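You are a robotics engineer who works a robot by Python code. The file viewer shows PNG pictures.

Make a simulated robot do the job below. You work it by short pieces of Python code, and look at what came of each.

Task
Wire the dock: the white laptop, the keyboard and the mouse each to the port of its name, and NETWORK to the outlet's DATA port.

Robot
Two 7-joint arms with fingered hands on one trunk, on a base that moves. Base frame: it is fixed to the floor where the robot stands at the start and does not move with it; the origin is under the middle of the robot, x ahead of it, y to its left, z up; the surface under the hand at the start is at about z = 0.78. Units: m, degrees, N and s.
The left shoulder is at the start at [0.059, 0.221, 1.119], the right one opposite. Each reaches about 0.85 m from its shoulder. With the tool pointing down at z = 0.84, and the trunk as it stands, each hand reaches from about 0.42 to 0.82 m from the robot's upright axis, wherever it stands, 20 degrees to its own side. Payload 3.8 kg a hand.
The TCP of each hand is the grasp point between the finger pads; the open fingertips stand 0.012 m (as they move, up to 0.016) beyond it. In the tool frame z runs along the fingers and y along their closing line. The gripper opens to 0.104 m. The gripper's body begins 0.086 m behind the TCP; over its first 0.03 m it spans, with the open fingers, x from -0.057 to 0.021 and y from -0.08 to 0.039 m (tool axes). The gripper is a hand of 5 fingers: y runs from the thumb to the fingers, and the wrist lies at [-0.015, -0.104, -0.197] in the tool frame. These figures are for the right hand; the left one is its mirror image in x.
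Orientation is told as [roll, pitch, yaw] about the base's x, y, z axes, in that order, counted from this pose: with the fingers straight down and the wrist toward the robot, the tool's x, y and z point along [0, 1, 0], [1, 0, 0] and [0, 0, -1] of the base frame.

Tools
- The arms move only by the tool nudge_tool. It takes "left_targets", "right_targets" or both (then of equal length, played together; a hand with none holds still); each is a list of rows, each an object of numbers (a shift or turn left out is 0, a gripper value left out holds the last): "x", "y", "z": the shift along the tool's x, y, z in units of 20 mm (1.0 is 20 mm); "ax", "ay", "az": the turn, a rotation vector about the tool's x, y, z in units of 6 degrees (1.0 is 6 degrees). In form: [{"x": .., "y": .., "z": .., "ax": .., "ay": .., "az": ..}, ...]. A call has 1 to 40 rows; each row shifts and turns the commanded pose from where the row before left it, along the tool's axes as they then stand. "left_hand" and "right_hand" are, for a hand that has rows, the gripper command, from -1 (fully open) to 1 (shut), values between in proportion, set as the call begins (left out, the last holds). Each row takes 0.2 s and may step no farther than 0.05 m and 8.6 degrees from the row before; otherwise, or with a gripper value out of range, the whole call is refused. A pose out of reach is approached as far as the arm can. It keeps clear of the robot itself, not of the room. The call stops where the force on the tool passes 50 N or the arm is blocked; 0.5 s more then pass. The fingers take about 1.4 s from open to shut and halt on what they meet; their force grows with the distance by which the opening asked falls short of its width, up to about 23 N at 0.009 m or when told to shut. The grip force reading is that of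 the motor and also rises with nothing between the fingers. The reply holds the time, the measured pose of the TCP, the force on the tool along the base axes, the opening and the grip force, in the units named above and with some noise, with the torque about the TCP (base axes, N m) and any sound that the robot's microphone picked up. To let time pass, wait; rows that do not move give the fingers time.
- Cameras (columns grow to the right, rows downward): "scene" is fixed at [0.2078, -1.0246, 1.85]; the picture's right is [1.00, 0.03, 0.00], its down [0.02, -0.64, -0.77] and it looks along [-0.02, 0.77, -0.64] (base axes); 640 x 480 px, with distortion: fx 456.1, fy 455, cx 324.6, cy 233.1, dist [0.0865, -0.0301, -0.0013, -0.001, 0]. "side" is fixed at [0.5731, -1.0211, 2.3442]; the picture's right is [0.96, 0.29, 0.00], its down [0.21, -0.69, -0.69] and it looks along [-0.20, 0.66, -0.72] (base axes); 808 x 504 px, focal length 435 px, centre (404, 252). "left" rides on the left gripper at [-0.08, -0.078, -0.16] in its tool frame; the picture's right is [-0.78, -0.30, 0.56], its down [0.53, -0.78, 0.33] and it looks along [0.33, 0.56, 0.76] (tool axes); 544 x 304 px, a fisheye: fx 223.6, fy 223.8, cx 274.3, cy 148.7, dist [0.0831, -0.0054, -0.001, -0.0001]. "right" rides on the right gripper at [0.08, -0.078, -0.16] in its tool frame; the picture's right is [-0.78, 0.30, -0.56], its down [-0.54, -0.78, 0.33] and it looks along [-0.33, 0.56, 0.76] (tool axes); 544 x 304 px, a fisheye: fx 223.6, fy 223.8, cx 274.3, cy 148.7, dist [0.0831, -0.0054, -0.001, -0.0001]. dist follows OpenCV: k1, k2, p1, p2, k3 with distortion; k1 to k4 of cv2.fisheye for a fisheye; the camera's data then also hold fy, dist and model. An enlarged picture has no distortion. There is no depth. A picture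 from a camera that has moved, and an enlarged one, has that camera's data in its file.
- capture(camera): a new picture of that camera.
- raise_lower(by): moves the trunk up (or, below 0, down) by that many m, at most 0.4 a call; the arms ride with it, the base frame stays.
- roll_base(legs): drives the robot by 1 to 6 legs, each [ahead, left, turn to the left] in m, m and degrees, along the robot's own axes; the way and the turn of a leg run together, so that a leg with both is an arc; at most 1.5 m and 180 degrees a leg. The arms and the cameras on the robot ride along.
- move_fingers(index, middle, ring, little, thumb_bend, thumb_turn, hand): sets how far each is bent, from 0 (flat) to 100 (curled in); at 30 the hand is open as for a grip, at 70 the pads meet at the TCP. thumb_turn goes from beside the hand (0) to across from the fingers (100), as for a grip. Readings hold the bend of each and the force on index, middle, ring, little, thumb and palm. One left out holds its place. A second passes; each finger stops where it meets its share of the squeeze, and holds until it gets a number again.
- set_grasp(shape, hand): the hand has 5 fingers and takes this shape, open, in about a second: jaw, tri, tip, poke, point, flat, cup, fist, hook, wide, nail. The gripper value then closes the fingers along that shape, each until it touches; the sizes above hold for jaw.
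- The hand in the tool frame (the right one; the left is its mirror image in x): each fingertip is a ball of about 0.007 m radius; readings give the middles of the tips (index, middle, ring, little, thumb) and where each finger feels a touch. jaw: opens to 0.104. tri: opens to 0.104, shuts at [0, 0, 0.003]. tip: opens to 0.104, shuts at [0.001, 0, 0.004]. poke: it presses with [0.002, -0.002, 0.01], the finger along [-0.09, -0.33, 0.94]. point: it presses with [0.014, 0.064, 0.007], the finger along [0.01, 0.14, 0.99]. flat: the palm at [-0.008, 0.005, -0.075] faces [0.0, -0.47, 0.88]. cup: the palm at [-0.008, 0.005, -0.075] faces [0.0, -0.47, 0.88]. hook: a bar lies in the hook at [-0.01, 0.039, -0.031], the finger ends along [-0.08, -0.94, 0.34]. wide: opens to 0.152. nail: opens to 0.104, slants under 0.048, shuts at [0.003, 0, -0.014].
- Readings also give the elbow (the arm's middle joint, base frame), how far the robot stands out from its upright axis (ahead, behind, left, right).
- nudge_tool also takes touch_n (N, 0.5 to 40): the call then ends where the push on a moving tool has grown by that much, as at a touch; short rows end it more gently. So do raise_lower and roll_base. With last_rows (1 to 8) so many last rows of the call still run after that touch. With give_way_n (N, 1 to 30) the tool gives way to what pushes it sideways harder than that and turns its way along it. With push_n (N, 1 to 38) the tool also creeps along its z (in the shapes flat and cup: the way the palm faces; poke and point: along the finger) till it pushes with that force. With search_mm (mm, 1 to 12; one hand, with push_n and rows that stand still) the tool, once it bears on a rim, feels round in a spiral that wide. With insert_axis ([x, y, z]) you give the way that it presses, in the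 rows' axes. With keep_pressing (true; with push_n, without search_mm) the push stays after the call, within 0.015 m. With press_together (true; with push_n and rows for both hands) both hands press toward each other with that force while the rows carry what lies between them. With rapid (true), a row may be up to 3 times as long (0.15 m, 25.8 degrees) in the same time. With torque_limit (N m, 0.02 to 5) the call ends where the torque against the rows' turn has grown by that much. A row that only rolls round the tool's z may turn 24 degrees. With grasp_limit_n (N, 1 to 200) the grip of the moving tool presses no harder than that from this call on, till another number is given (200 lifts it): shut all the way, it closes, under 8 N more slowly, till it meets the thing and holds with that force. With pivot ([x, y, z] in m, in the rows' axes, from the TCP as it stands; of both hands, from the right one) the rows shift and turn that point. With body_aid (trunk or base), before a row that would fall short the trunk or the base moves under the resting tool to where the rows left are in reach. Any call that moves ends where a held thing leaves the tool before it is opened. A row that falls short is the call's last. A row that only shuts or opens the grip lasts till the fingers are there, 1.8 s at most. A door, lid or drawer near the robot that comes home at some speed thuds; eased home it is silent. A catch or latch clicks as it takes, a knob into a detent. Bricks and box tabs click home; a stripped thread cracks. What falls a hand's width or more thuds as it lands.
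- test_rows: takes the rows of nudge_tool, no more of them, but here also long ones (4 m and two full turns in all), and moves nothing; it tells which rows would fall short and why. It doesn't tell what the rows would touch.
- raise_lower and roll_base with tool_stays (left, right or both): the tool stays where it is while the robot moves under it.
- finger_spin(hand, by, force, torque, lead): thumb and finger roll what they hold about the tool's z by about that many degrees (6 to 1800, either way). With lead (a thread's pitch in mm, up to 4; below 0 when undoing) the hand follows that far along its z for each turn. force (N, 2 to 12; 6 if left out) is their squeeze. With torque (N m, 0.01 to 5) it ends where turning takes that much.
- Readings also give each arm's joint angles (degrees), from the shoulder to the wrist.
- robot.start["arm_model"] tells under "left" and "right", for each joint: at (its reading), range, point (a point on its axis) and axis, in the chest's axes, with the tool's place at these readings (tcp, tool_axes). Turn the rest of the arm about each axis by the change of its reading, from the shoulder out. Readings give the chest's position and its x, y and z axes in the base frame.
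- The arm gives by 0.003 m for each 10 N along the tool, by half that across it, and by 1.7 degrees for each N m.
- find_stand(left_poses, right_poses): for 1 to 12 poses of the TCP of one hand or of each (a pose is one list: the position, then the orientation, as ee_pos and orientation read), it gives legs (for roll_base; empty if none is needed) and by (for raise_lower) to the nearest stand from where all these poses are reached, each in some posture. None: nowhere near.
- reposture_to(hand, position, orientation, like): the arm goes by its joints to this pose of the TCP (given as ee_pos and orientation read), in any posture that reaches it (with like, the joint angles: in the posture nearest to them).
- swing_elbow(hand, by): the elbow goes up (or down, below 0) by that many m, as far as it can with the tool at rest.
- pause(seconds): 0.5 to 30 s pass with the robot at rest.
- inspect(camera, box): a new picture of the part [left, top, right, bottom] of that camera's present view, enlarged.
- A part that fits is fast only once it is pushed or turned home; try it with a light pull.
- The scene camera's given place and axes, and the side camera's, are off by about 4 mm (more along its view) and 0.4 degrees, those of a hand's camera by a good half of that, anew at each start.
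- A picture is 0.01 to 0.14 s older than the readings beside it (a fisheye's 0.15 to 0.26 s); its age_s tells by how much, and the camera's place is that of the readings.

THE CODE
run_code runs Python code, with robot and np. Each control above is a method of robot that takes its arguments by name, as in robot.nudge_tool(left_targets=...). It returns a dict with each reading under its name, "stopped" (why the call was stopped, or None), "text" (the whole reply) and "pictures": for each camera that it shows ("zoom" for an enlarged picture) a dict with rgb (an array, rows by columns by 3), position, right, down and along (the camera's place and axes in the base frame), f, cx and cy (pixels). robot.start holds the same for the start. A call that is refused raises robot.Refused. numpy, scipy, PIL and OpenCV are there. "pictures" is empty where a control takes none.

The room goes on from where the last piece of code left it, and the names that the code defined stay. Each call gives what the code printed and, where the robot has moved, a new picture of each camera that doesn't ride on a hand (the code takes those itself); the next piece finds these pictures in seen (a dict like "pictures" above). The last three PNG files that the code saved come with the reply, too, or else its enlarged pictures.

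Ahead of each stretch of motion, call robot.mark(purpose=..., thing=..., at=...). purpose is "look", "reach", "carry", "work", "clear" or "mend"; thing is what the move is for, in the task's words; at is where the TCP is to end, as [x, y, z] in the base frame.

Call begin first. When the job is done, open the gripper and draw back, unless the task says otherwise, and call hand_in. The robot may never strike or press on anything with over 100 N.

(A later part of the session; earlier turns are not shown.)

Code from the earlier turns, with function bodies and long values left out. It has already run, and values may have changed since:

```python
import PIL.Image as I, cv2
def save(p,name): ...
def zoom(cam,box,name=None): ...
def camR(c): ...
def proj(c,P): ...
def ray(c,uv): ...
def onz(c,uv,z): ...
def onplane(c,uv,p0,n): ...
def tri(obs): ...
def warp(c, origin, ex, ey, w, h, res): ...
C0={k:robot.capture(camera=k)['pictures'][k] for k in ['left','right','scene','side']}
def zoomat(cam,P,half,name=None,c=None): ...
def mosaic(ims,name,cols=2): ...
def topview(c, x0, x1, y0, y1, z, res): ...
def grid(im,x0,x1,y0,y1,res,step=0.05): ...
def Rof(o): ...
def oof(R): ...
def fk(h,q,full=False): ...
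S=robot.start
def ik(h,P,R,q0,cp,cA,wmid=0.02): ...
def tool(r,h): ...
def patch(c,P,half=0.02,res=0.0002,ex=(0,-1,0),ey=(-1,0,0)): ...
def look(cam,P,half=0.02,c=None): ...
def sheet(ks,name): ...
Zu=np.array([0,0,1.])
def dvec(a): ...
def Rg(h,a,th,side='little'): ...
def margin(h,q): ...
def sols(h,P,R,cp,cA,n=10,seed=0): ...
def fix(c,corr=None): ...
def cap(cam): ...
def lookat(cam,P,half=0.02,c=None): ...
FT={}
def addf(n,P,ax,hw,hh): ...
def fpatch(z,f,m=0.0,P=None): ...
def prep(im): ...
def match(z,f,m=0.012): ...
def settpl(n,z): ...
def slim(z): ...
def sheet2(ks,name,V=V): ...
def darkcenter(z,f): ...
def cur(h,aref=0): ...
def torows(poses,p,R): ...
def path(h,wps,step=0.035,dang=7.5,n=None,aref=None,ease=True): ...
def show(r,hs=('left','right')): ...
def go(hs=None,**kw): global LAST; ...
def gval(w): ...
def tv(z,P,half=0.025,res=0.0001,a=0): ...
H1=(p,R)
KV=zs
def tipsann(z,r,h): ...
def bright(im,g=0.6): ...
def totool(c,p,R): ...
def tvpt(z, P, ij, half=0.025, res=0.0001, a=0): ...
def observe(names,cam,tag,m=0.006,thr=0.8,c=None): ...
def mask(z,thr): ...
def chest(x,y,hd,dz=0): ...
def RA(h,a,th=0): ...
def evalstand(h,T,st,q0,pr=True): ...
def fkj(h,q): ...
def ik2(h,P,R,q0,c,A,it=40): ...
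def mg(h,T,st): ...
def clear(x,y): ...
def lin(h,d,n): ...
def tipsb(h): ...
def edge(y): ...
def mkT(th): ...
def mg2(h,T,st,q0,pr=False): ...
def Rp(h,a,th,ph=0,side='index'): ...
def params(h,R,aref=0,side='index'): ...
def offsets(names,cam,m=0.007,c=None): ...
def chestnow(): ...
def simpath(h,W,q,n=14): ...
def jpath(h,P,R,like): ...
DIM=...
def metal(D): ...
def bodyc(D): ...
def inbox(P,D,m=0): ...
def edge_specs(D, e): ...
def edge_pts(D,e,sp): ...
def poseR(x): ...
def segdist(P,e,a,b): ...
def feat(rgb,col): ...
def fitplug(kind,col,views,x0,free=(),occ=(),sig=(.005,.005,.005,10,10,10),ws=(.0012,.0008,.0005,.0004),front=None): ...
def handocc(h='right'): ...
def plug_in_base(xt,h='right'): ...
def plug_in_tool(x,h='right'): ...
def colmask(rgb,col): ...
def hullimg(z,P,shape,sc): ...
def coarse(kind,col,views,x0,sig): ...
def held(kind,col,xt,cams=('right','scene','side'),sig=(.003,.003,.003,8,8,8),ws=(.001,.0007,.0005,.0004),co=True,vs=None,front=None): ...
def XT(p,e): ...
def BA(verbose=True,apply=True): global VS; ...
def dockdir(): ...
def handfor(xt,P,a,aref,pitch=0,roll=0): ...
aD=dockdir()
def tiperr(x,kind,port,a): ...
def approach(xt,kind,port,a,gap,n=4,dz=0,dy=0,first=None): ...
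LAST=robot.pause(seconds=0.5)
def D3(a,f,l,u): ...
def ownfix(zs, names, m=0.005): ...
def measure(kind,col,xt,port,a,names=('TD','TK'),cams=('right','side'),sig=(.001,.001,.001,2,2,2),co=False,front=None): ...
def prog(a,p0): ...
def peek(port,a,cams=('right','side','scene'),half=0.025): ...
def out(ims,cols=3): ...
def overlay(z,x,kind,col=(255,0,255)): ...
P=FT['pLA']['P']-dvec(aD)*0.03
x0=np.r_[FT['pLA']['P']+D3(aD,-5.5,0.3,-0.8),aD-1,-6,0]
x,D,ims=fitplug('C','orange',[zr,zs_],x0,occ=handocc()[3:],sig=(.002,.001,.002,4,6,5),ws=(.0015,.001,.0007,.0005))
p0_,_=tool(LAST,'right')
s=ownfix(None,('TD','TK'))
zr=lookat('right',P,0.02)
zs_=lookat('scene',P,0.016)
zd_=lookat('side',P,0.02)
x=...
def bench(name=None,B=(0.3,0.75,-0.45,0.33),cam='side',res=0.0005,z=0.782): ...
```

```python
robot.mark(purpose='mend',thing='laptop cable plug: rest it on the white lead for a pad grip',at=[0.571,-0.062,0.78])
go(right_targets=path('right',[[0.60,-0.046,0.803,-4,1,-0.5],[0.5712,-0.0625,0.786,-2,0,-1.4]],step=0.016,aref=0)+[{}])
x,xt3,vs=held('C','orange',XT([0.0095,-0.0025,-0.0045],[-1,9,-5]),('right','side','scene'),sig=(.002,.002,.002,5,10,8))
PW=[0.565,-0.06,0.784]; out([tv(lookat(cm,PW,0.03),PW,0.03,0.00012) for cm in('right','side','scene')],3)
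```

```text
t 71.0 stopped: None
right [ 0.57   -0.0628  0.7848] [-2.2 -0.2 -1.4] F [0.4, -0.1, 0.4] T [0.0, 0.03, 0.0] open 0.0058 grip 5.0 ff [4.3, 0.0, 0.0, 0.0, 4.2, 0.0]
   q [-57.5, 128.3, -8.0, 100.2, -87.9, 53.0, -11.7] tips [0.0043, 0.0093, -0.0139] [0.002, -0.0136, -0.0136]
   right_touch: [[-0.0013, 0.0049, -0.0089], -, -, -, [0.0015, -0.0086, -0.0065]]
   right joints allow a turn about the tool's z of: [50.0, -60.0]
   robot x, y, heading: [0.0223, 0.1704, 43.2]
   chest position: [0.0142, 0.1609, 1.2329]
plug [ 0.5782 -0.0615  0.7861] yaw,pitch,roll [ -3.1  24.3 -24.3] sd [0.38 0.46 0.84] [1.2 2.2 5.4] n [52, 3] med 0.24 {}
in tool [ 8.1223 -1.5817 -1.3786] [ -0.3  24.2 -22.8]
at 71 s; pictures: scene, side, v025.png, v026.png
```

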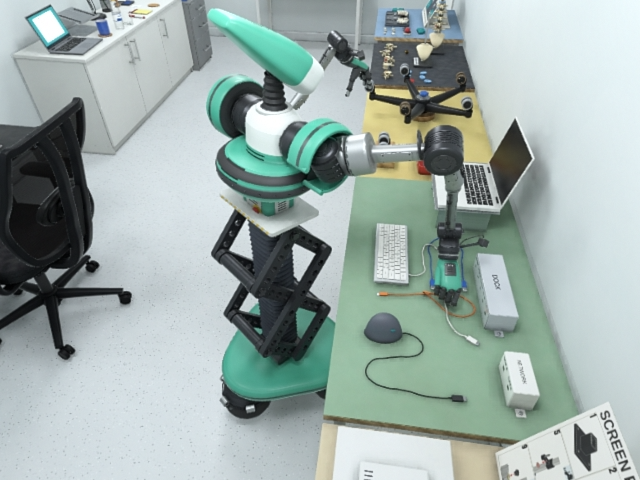

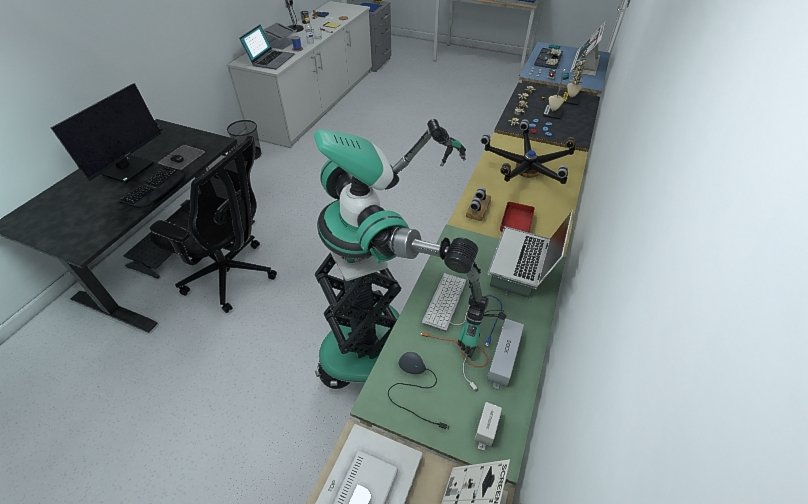

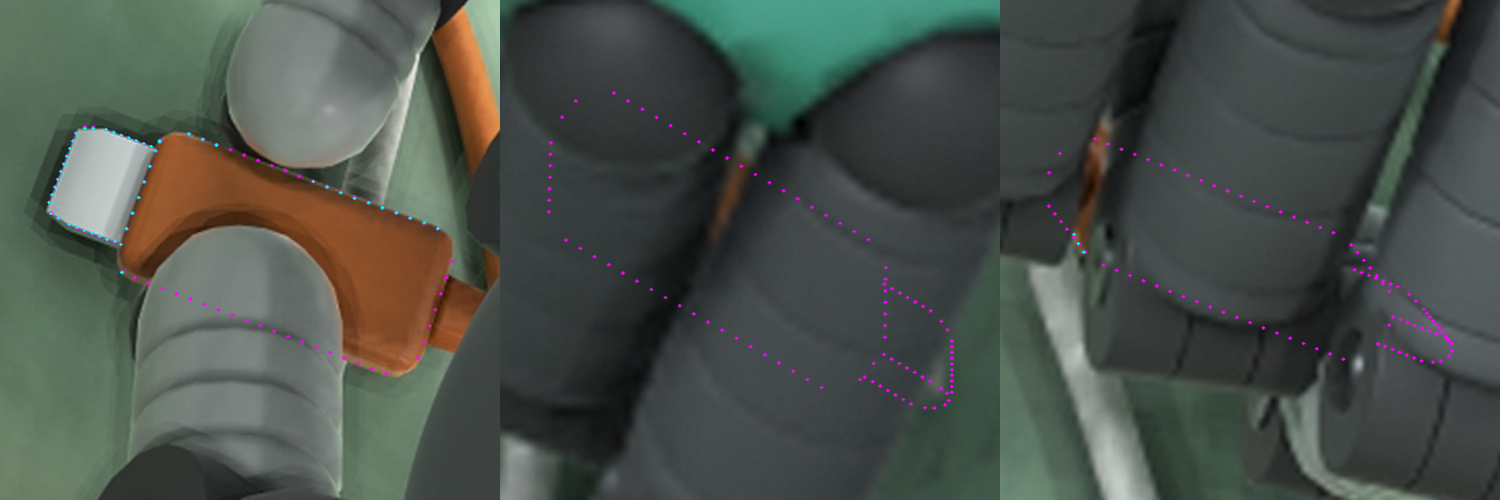

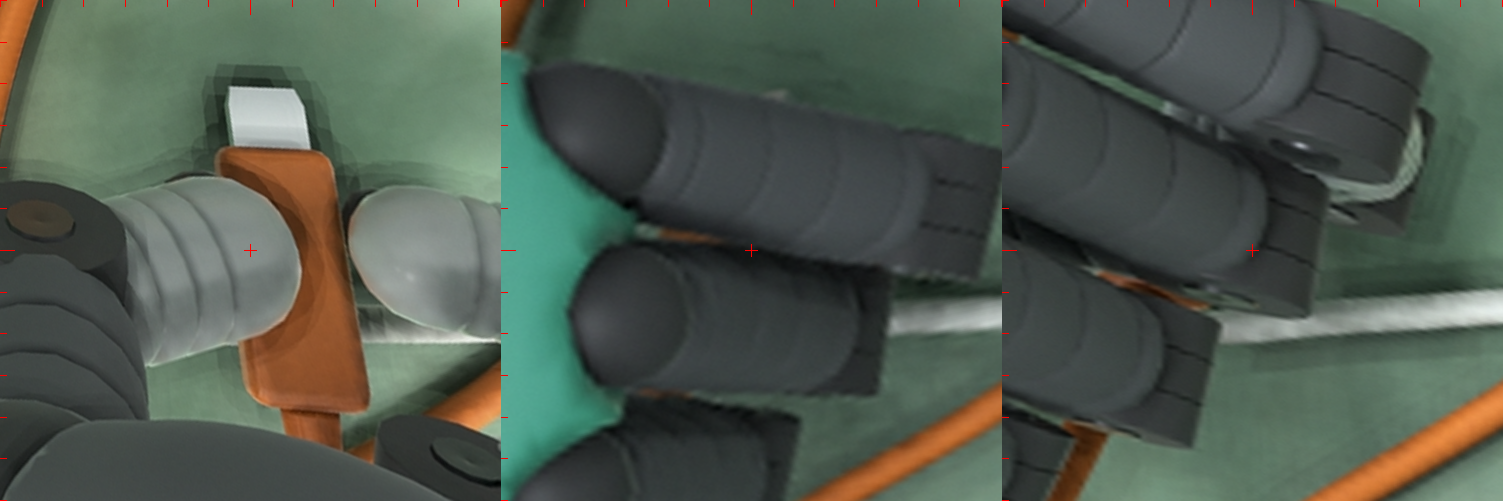

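```python
go(right_targets=lin('right',[0.001,0,-0.0045],3))
go(right_targets=[{}]*4,right_hand=gval(0.021))
x,xt3,vs=held('C','orange',XT([0.008,-0.0015,-0.003],[-1,12,0]),('right',),sig=(.003,.003,.001,8,10,8))
out([tv(lookat(cm,PW,0.03),PW,0.03,0.00012) for cm in('right','side','scene')],3)
```

```text
t 71.9 stopped: None
right [ 0.571  -0.0623  0.7822] [-2.2 -0.2 -1.5] F [-1.2, -0.2, 1.6] T [0.0, 0.0, 0.01] open 0.0059 grip 4.8 ff [5.0, 0.0, 0.1, 0.0, 4.3, 0.1]
   q [-58.7, 128.2, -7.2, 99.3, -87.8, 52.8, -11.9] tips [0.0044, 0.0092, -0.014] [0.0036, -0.0129, -0.0138]
   right_touch: [[-0.0004, 0.0046, -0.0083], -, -, -, [-0.0002, -0.0085, -0.0067]]
   right joints allow a turn about the tool's z of: [40.0, -60.0]
   robot x, y, heading: [0.0223, 0.1705, 43.2]
   chest position: [0.0139, 0.1614, 1.2329]
t 73.8 stopped: None
right [ 0.5717 -0.064   0.7814] [-2.2 -0.2 -1.5] F [0.2, -0.2, -0.6] T [0.01, 0.02, -0.01] open 0.0208 grip 0.1 ff [0.0, 0.0, 0.0, 0.0, 0.0, 0.1]
   q [-58.9, 128.3, -7.1, 99.3, -87.8, 52.8, -11.8] tips [0.0026, 0.0178, -0.0135] [0.0031, -0.0195, -0.0148]
   left_mean force: [-0.04, 0.16, 0.08]
   right_mean force: [-0.38, -0.01, 0.37]
   right joints allow a turn about the tool's z of: [40.0, -60.0]
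   robot x, y, heading: [0.0223, 0.1704, 43.2]
   chest position: [0.0142, 0.1613, 1.2329]
plug [ 0.5741 -0.0679  0.784 ] yaw,pitch,roll [ 4.7 15.1  5.3] sd [0.47 0.52 0.92] [0.9 1.7 1.8] n [51] med 0.34 {}
in tool [ 2.5213  3.8776 -2.5526] [ 7.3 14.7  6.8]
at 74 s; pictures: scene, side, v027.png, v028.png
```

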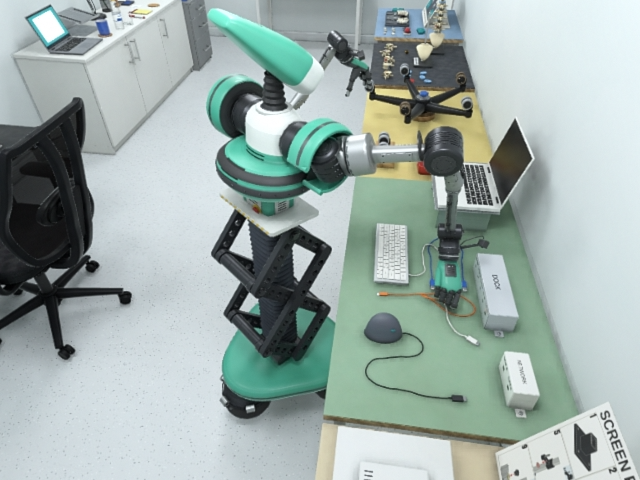

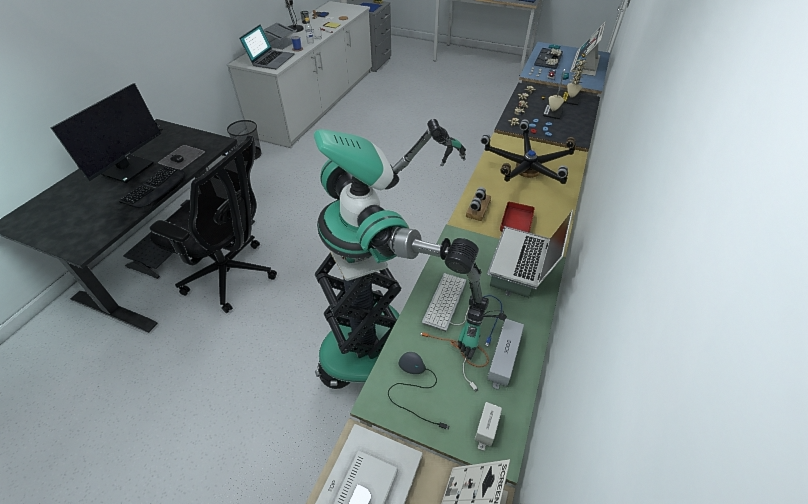

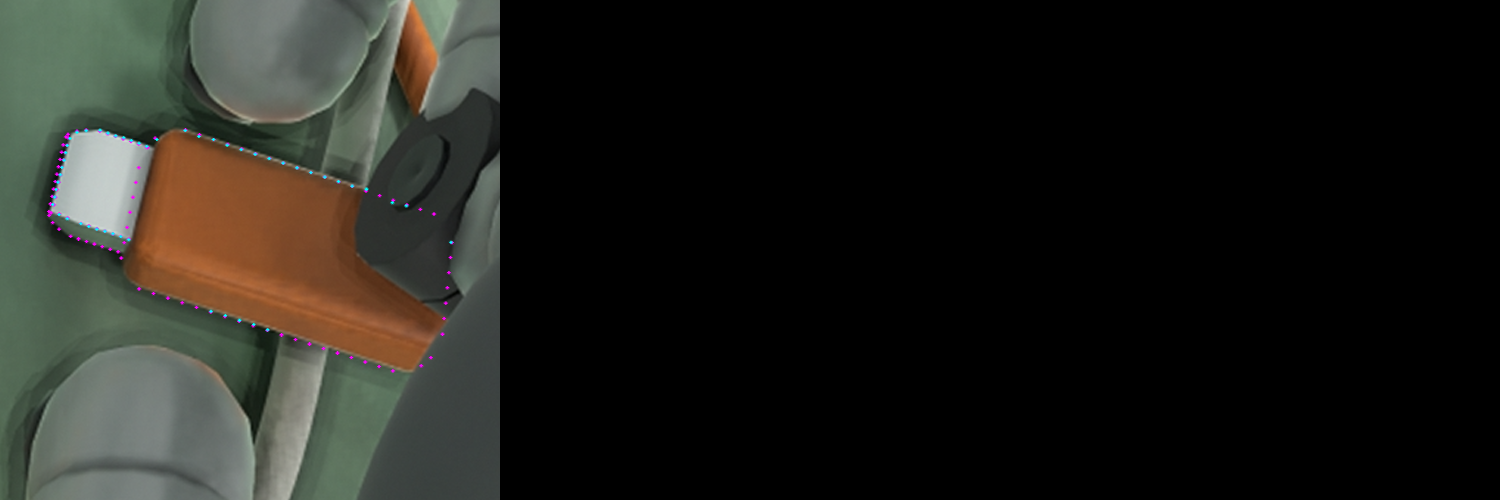

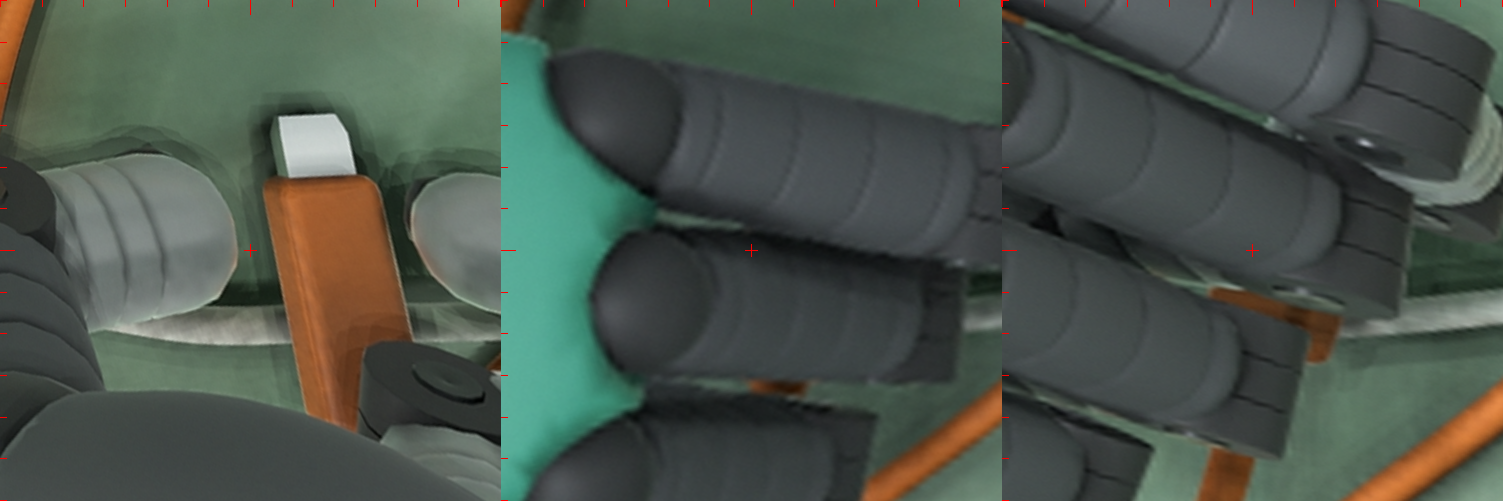

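```python
w=np.r_[0.5598,-0.0700,0.7765,4,-4,-1.4]
go(right_targets=path('right',[w],n=3,aref=0)+lin('right',[0,0,-0.007],7),touch_n=2.5); print(tipsb('right'))
x,xt3,vs=held('C','orange',XT([0.0135,-0.001,-0.0105],[0,11,5]),('right',),sig=(.003,.003,.001,8,10,8))
```

```text
t 75.8 stopped: stopped in row 7 (right hand): the force on the tool changed by as much as was asked; the commanded pose now lies on the row's line, as far along as the tool got
right [ 0.5596 -0.0688  0.7735] [ 4.2 -4.  -0.9] F [0.5, 0.0, 1.6] T [0.12, -0.02, -0.02] open 0.0206 grip 0.0 ff [0.0, 0.0, 0.1, 0.0, 0.0, 0.0]
   q [-58.8, 127.9, -8.5, 100.9, -90.8, 50.9, -16.2] tips [0.0026, 0.0178, -0.0135] [0.0018, -0.0183, -0.0144]
   right joints allow a turn about the tool's z of: [30.0, -60.0]
   robot x, y, heading: [0.0223, 0.1704, 43.2]
   chest position: [0.0141, 0.1614, 1.2329]
   stopped in row 7 (right hand): the force on the tool changed by as much as was asked; the commanded pose now lies on the row's line, as far along as the tool got
[[ 0.5644 -0.0861  0.7871]
 [ 0.561  -0.0501  0.7875]]
plug [ 0.5728 -0.0708  0.7821] yaw,pitch,roll [ 3.8 19.1  4.2] sd [0.42 0.56 0.89] [1.6 2.8 1.7] n [61] med 0.5 {}
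in tool [12.3431  3.0877 -9.478 ] [-0.1 15.1  5.1]
at 76 s; pictures: scene, side, v029.png
```

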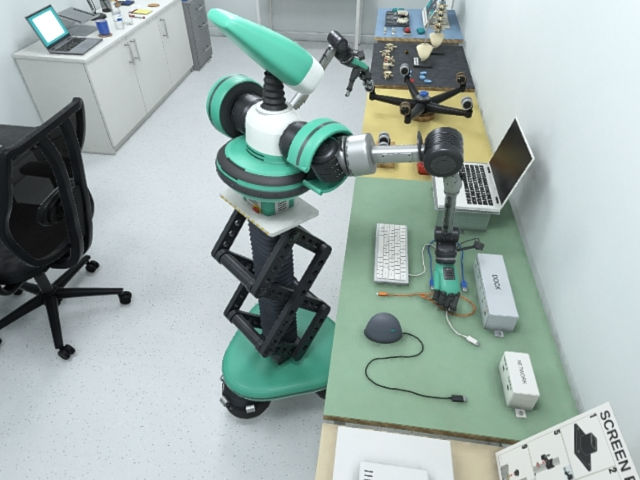

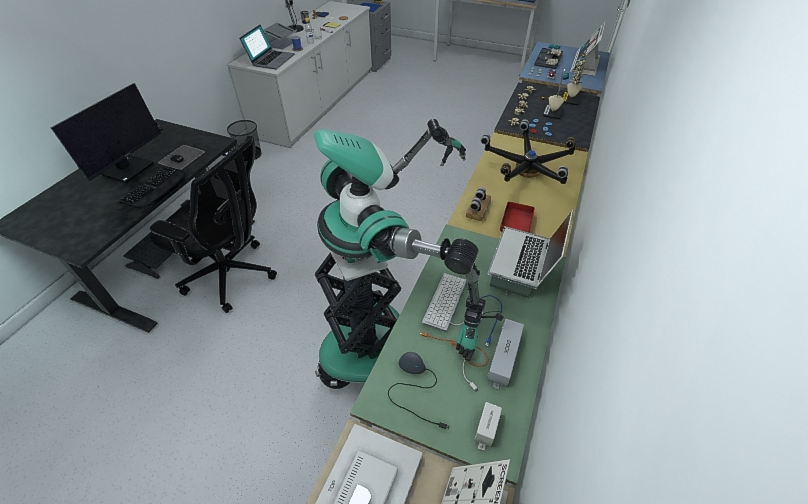

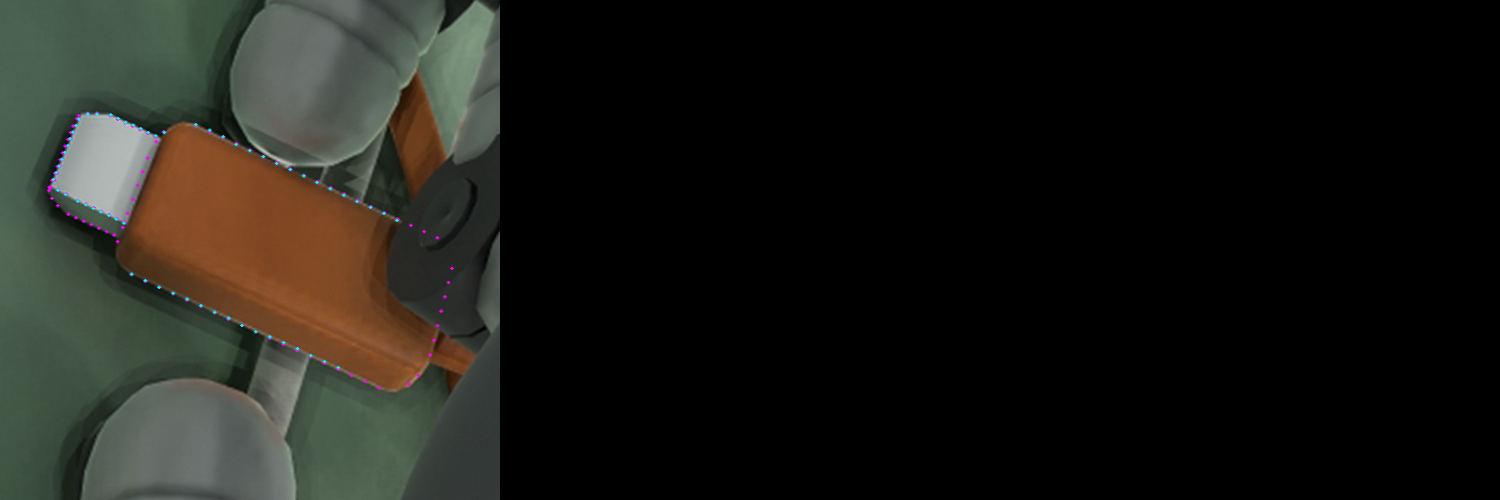

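```python
go(right_targets=lin('right',[0,-0.0015,-0.0004],1)+[{}]*4,right_hand=1,grasp_limit_n=5)
robot.mark(purpose='carry',thing='laptop cable plug to the dock LAPTOP port',at=[0.65,-0.034,0.805])
go(right_targets=lin('right',[0,0,0.004],1)+lin('right',[0.004,0.003,0.024],3)+[{}]); print(tipsb('right'))
x,xt,vs=held('C','orange',XT([0.0135,-0.001,-0.0105],[0,12,3]),('right','side','scene'),sig=(.003,.002,.002,8,10,8))
```

```text
t 77.2 stopped: None
right [ 0.5596 -0.0698  0.7745] [ 4.2 -3.8 -0.9] F [-0.8, 0.2, 1.1] T [0.01, 0.01, -0.03] open 0.0064 grip 5.2 ff [6.2, 0.0, 0.0, 0.0, 6.4, 0.0]
   q [-58.7, 127.9, -8.9, 101.1, -91.1, 50.7, -16.0] tips [0.004, 0.0085, -0.0131] [0.0027, -0.0141, -0.0151]
   left_mean force: [-0.05, -0.13, 0.09]
   right_mean force: [-0.02, 1.02, 1.74]
   right_touch: [[0.0033, 0.0033, -0.0129], -, -, -, [0.003, -0.0076, -0.0151]]
   right joints allow a turn about the tool's z of: [30.0, -60.0]
   robot x, y, heading: [0.0223, 0.1704, 43.2]
   chest position: [0.014, 0.1614, 1.2329]
t 78.4 stopped: None
right [ 0.5635 -0.0675  0.8021] [ 4.2 -3.8 -0.9] F [-1.3, -0.6, -0.8] T [0.01, 0.0, 0.01] open 0.0058 grip 4.5 ff [6.5, 0.1, 0.1, 0.0, 6.5, 0.0]
   q [-51.1, 128.5, -13.0, 104.3, -89.8, 52.6, -18.0] tips [0.004, 0.0085, -0.0131] [0.0027, -0.0129, -0.0146]
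   right_touch: [[0.0029, 0.0042, -0.0132], -, -, -, [0.0029, -0.008, -0.0148]]
   right joints allow a turn about the tool's z of: [80.0, -60.0]
   robot x, y, heading: [0.0223, 0.1704, 43.2]
   chest position: [0.0141, 0.1613, 1.2329]
[[ 0.569  -0.0754  0.815 ]
 [ 0.5662 -0.0541  0.8163]]
plug [ 0.5741 -0.0651  0.8095] yaw,pitch,roll [ 3.2 25.5  7.4] sd [0.13 0.18 0.23] [0.9 1.6 3.3] n [28, 2, 3] med 0.29 {}
in tool [10.2796 -1.5452 -8.1517] [-0.6 21.7  8.4]
at 78 s; pictures: scene, side, v030.png
```

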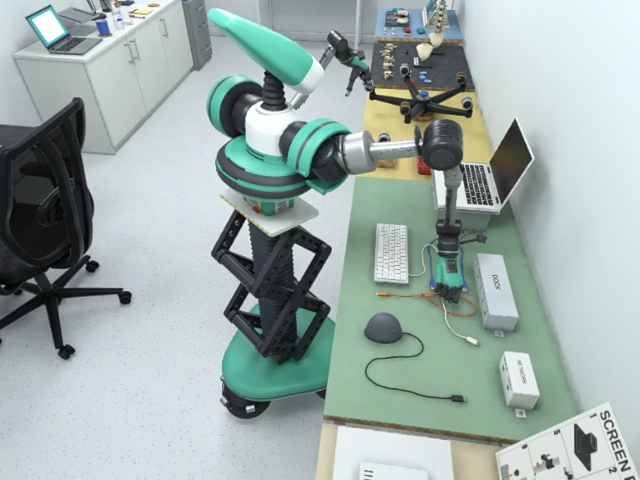

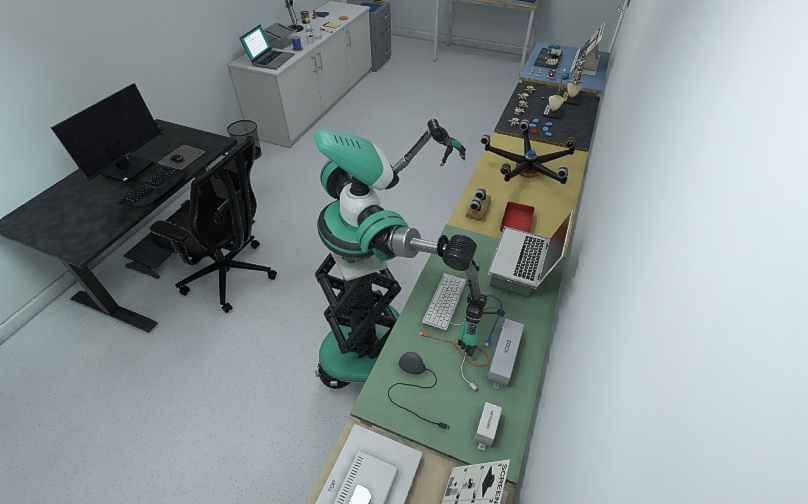

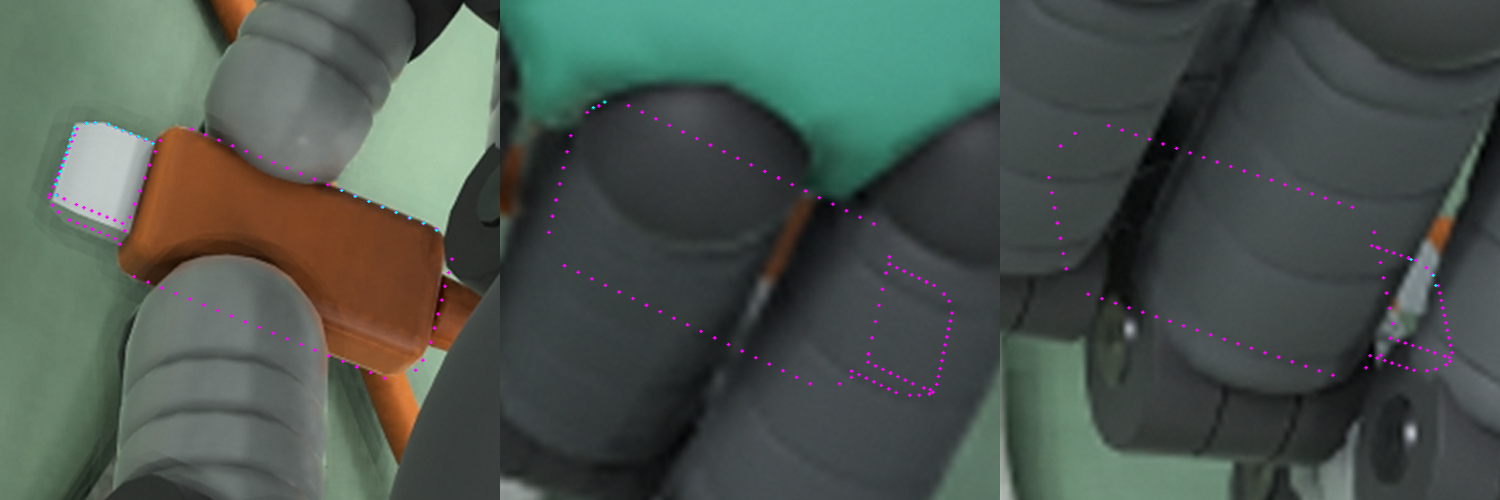

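```python
xt=XT([0.0112,-0.0024,-0.0100],[-0.6,20,3])
w=handfor(xt,FT['pLA']['P']-dvec(aD)*(0.012+DIM['C']['l']),aD,0); print(w)
rows=path('right',[[0.60,-0.045,0.81,-1,10,-1],w],step=0.016,dang=5,aref=0)
t=robot.test_rows(right_targets=rows)['text']; print(len(rows),t)
if t.startswith('every'):
    go(right_targets=rows+[{},{}])
    x,xt,e=measure('C','orange',xt,'pLA',aD,cams=('right','side','scene'),sig=(.002,.002,.002,5,8,8),co=True)
```

```text
[ 0.6386 -0.0354  0.8049 -5.2857 19.9694 -3.2051]
7 every row is in reach
right fingertips at the last pose, as now bent (base frame): [[0.637, -0.043, 0.819], [0.611, -0.027, 0.855], [0.594, -0.023, 0.856], [0.581, -0.021, 0.857], [0.637, -0.021, 0.819]]
t 80.3 stopped: None
right [ 0.6374 -0.0345  0.8051] [-5.1 19.9 -3.4] F [-1.1, 0.0, -1.1] T [-0.01, 0.01, 0.02] open 0.0058 grip 5.3 ff [6.6, 0.0, 0.0, 0.0, 6.5, 0.0]
   q [-62.1, 132.7, -1.9, 97.3, -100.2, 57.2, 11.9] tips [0.004, 0.0085, -0.0131] [0.0027, -0.0129, -0.0146]
   left_mean force: [-0.21, -0.43, 0.14]
   right_mean force: [-0.21, -0.08, 0.15]
   right_touch: [[0.0034, 0.0055, -0.0131], -, -, -, [0.0036, -0.008, -0.0146]]
   right joints allow a turn about the tool's z of: [250.0, -70.0]
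   robot x, y, heading: [0.0223, 0.1704, 43.2]
   chest position: [0.0129, 0.1623, 1.2324]
own shift [-2.01 -0.7  -0.28] 2
plug [ 0.6447 -0.033   0.8165] yaw,pitch,roll [-1.1 -0.3 -1.2] sd [0.06 0.09 0.16] [1.1 1.9 1.4] n [36, 27, 11] med 0.12 {}
tip: along -13.31  left 0.30  up -1.47 | yaw 4.7 pitch(down+) -0.3 roll -1.2
in tool [12.5313 -2.293  -8.0119] [ 4.2 19.3  3.6]
at 80 s; pictures: scene, side, v031.png
```

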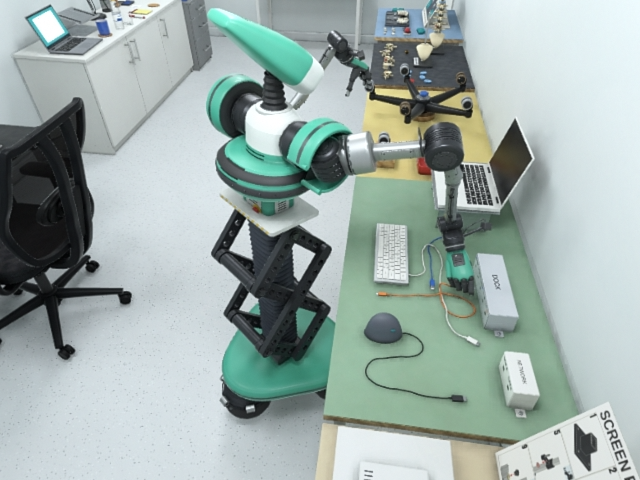

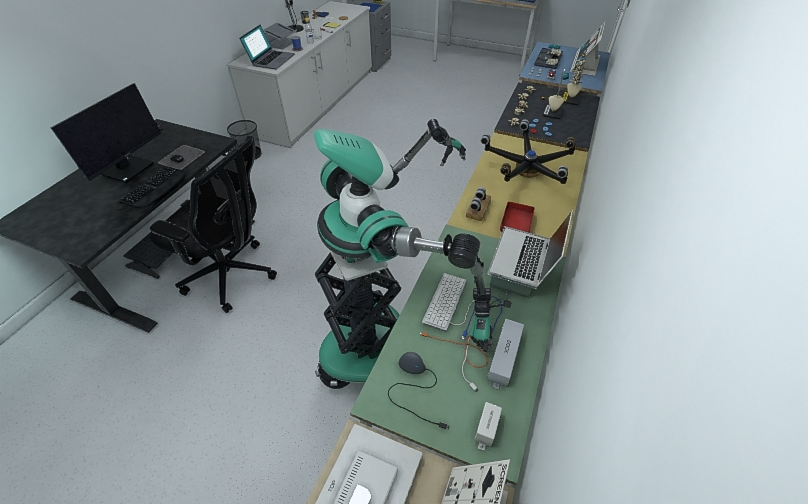

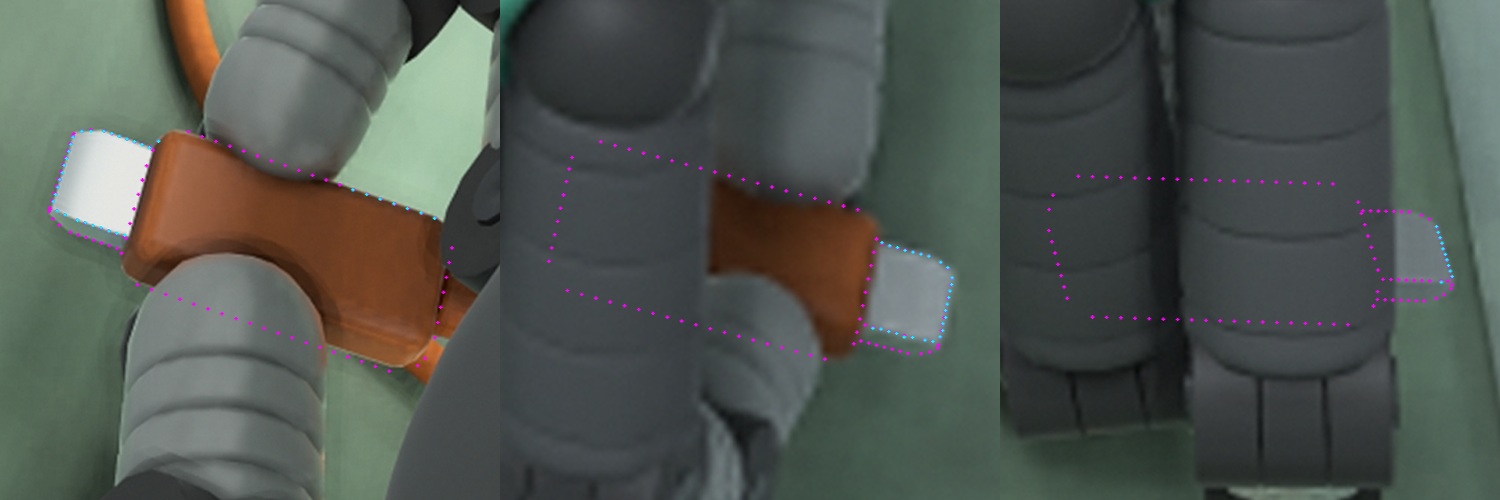

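```python
def eff(x):
    p,R=tool(LAST,'right'); return (R.T@(x[:3]-p),R.T@poseR(x))
x[3]-=0.7
go(right_targets=approach(eff(x),'C','pLA',aD,0.0025,n=5,first=0.008)+[{}])
x,xt,e=measure('C','orange',xt,'pLA',aD,cams=('right','side','scene'),sig=(.001,.001,.001,3,3,3),co=True)
P=FT['pLA']['P']; vs=[lookat(cm,P,0.012) for cm in('scene','right')]
def portov(z,port,a,w,h):
    im=bright(z['rgb'],0.75).copy(); P=FT[port]['P']; u=dvec(a+90)
    uv=proj(fix(z),[P+u*w/2*i+Zu*h/2*j for i,j in((1,1),(-1,1),(-1,-1),(1,-1))]); cv2.polylines(im,[np.round(uv*8).astype(np.int32)],True,(255,0,0),1,cv2.LINE_AA,3); return im
out([portov(z,'pLA',aD,0.0097,0.0038) for z in vs],2)
```

```text
t 81.6 stopped: None
right [ 0.6481 -0.0352  0.8057] [-9.5 19.6 -2.3] F [0.6, -0.6, -0.1] T [0.0, 0.0, -0.01] open 0.0058 grip 4.2 ff [6.5, 0.0, 0.1, 0.0, 6.5, 0.1]
   q [-62.7, 131.5, 0.1, 93.3, -95.2, 58.3, 8.9] tips [0.004, 0.0085, -0.0131] [0.0027, -0.0129, -0.0146]
   right_touch: [[0.0032, 0.0054, -0.0128], -, -, -, [0.0032, -0.0084, -0.0142]]
   right joints allow a turn about the tool's z of: [200.0, -70.0]
   robot x, y, heading: [0.0223, 0.1705, 43.2]
   chest position: [0.0131, 0.1624, 1.2324]
own shift [-2.51  0.18  0.09] 2
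plug [ 0.6537 -0.0335  0.8181] yaw,pitch,roll [-5.6  0.1  1. ] sd [0.08 0.1  0.19] [1.1 2.  1.4] n [35, 13, 3] med 0.16 {}
tip: along -4.25  left 0.21  up 0.14 | yaw 0.3 pitch(down+) 0.1 roll 1.0
in tool [11.474  -2.3242 -9.1102] [ 4.1 19.5  4.7]
at 82 s; pictures: scene, side, v032.png, v033.png
```

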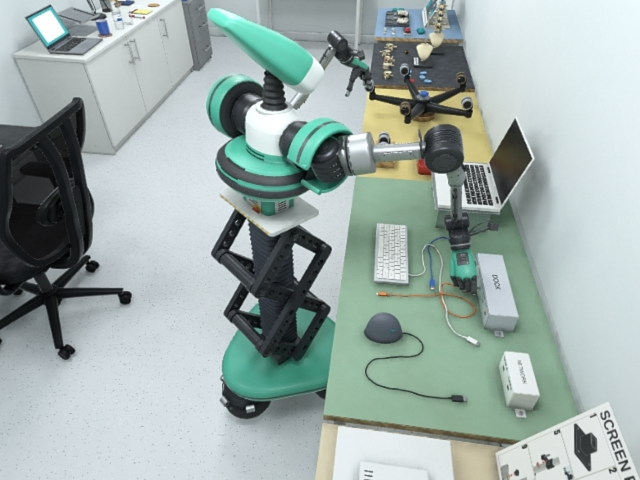

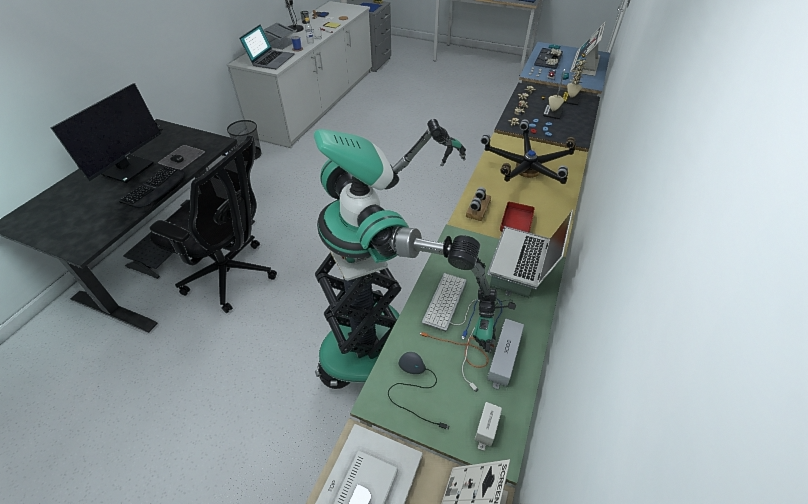

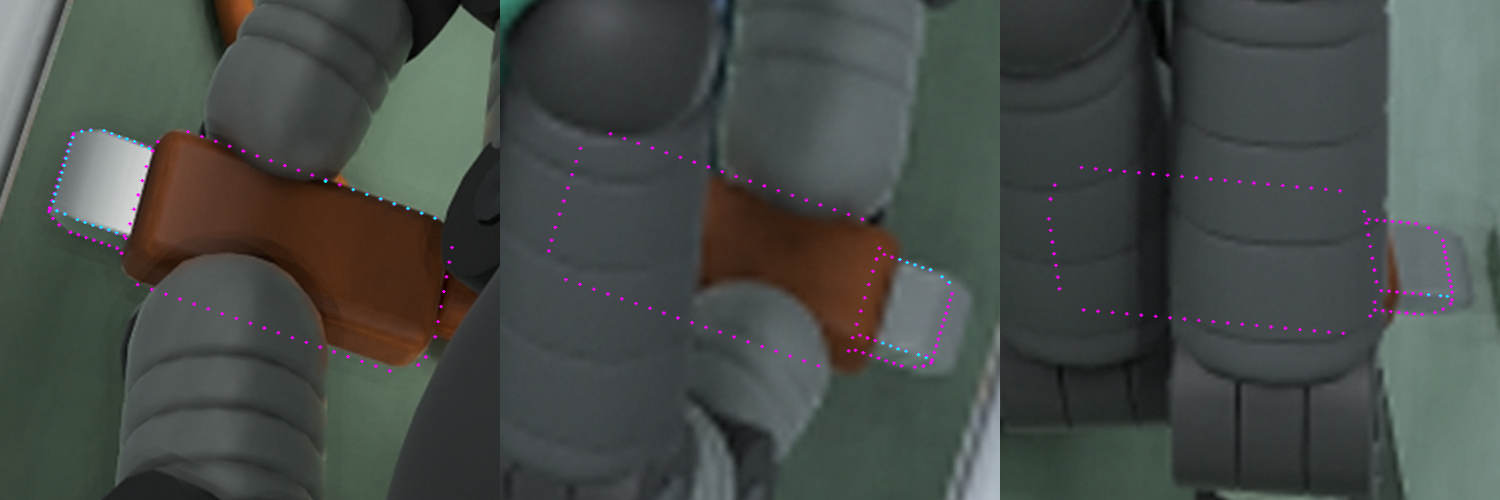

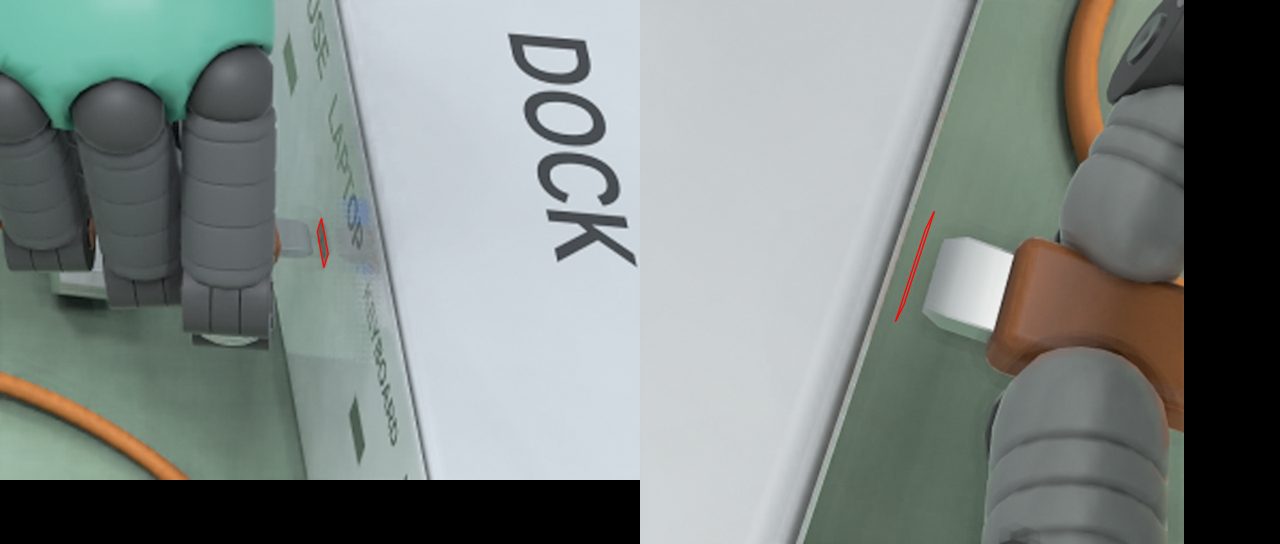

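```python
xt=XT([0.0125,-0.0023,-0.0080],[4.2,19.3,3.6])
go(right_targets=lin('right',D3(aD,1.4,0,0),1)+[{}]*3)
x,xt,e=measure('C','orange',xt,'pLA',aD,cams=('right','side','scene'),sig=(.001,.001,.001,3,3,3),co=True)
```

```text
t 82.5 stopped: None
right [ 0.6498 -0.0354  0.8064] [-9.5 19.7 -2.3] F [-0.2, -0.5, 0.4] T [0.02, 0.02, -0.02] open 0.0058 grip 4.9 ff [6.5, 0.0, 0.0, 0.0, 6.5, 0.0]
   q [-62.9, 131.5, 0.2, 93.0, -95.1, 58.3, 8.7] tips [0.004, 0.0085, -0.0131] [0.0027, -0.0129, -0.0146]
   left_mean force: [-0.12, 0.22, -0.11]
   right_mean force: [0.09, 0.14, -0.15]
   right_touch: [[0.0028, 0.005, -0.0132], -, -, -, [0.003, -0.0085, -0.0156]]
   right joints allow a turn about the tool's z of: [200.0, -70.0]
   robot x, y, heading: [0.0223, 0.1704, 43.2]
   chest position: [0.013, 0.1624, 1.2324]
own shift [-0.91 -0.67 -0.01] 2
plug [ 0.6567 -0.0338  0.8177] yaw,pitch,roll [-5.4 -0.8 -0.2] sd [0.07 0.08 0.14] [0.9 1.7 1.4] n [38, 26, 10] med 0.26 {}
tip: along -1.27  left 0.23  up -0.17 | yaw 0.4 pitch(down+) -0.8 roll -0.2
in tool [10.7303 -3.0419 -8.3081] [ 4.3 18.7  3.5]
at 83 s; pictures: scene, side, v034.png
```

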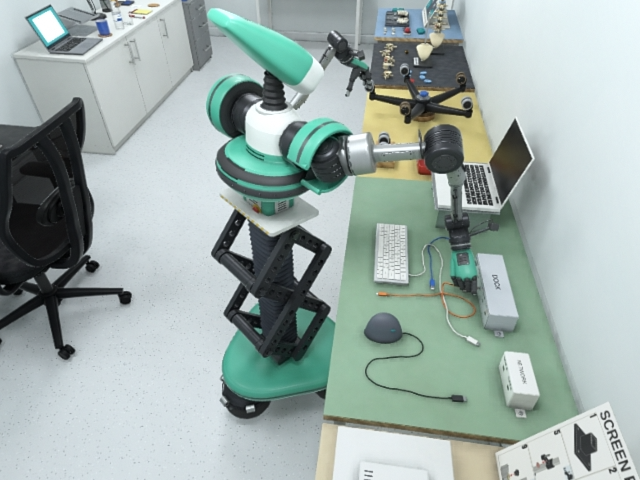

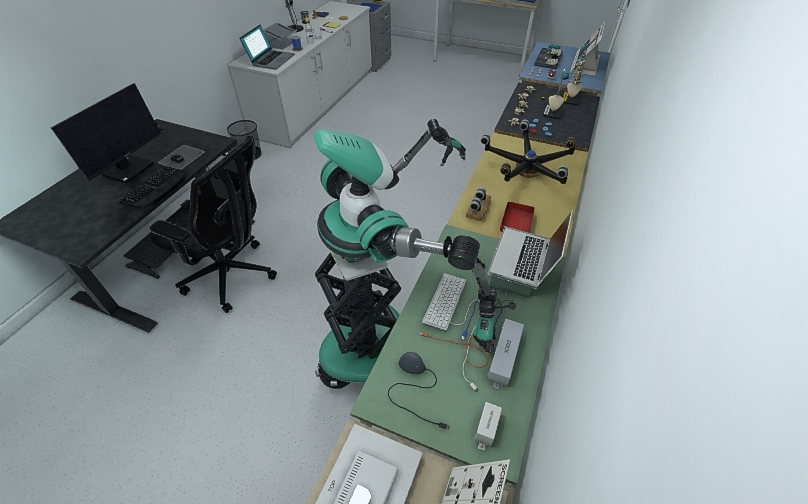

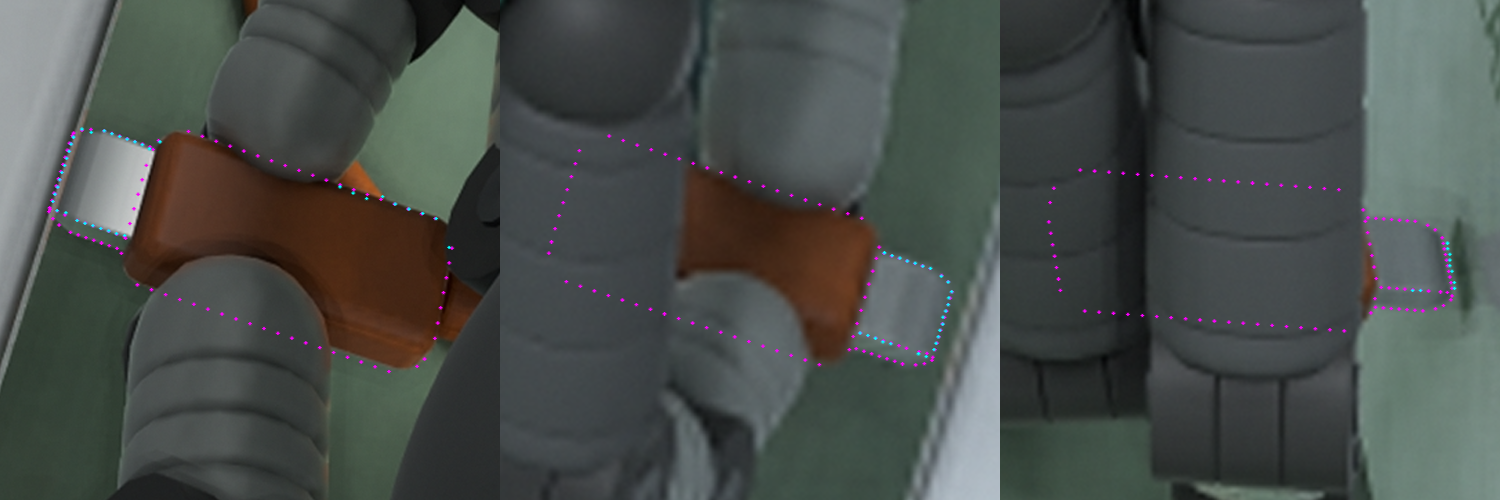

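```python
def camtool(c,p,R): return np.round(R.T@(c['position']-p)*1000,2), np.round(camR(c)@R,4)[2]
print(camtool(C0['right'],*tool(S,'right')),camtool(KV[2],*H1),camtool(cap('right'),*tool(LAST,'right')),sep='\n')
p0_,_=tool(LAST,'right')
go(right_targets=lin('right',D3(aD,5,-0.15,0.1),6)+[{}]*2,touch_n=4); prog(aD,p0_)
xh=x.copy(); xh[:3]+=D3(aD,3,0,0)
x,xt_,e=measure('C','orange',eff(xh),'pLA',aD,cams=('right','side','scene'),sig=(.002,.001,.001,3,3,3),co=True)
```

```text
(array([  82.64,  -79.34, -158.26]), array([-0.3347,  0.5555,  0.7611]))
(array([  82.27,  -76.97, -158.1 ]), array([-0.3337,  0.5562,  0.7612]))
(array([  79.76,  -78.42, -158.69]), array([-0.3344,  0.5546,  0.762 ]))
t 84.5 stopped: stopped in row 8 (right hand): the force on the tool changed by as much as was asked; the commanded pose now lies on the row's line, as far along as the tool got
right [ 0.6544 -0.0356  0.8059] [-9.5 19.7 -2.3] F [-2.2, 0.4, 0.3] T [-0.04, -0.01, 0.01] open 0.0058 grip 5.1 ff [6.8, 0.1, 0.0, 0.0, 6.8, 0.0]
   q [-63.3, 131.5, 0.5, 92.1, -94.8, 58.2, 8.1] tips [0.004, 0.0085, -0.0131] [0.0016, -0.0132, -0.0153]
   left_mean force: [-0.13, -0.16, 0.31]
   right_mean force: [-4.0, -0.06, 0.43]
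   right_touch: [[0.0034, 0.0052, -0.0116], -, -, -, [0.0028, -0.0079, -0.0138]]
   right joints allow a turn about the tool's z of: [200.0, -70.0]
   robot x, y, heading: [0.0224, 0.1704, 43.2]
   chest position: [0.0127, 0.1624, 1.2324]
   stopped in row 8 (right hand): the force on the tool changed by as much as was asked; the commanded pose now lies on the row's line, as far along as the tool got
moved fwd 4.6 left 0.3 up -0.5
own shift [-0.88 -1.52  0.51] 2
plug [ 0.6595 -0.0342  0.8178] yaw,pitch,roll [-5.1  0.4 -0.1] sd [0.13 0.11 0.21] [1.3 2.3 2. ] n [19, 18] med 0.24 {}
tip: along 1.56  left 0.17  up -0.20 | yaw 0.8 pitch(down+) 0.4 roll -0.1
in tool [ 8.9711 -3.3917 -9.051 ] [ 4.7 19.8  3.8]
at 85 s; pictures: scene, side, v035.png
```

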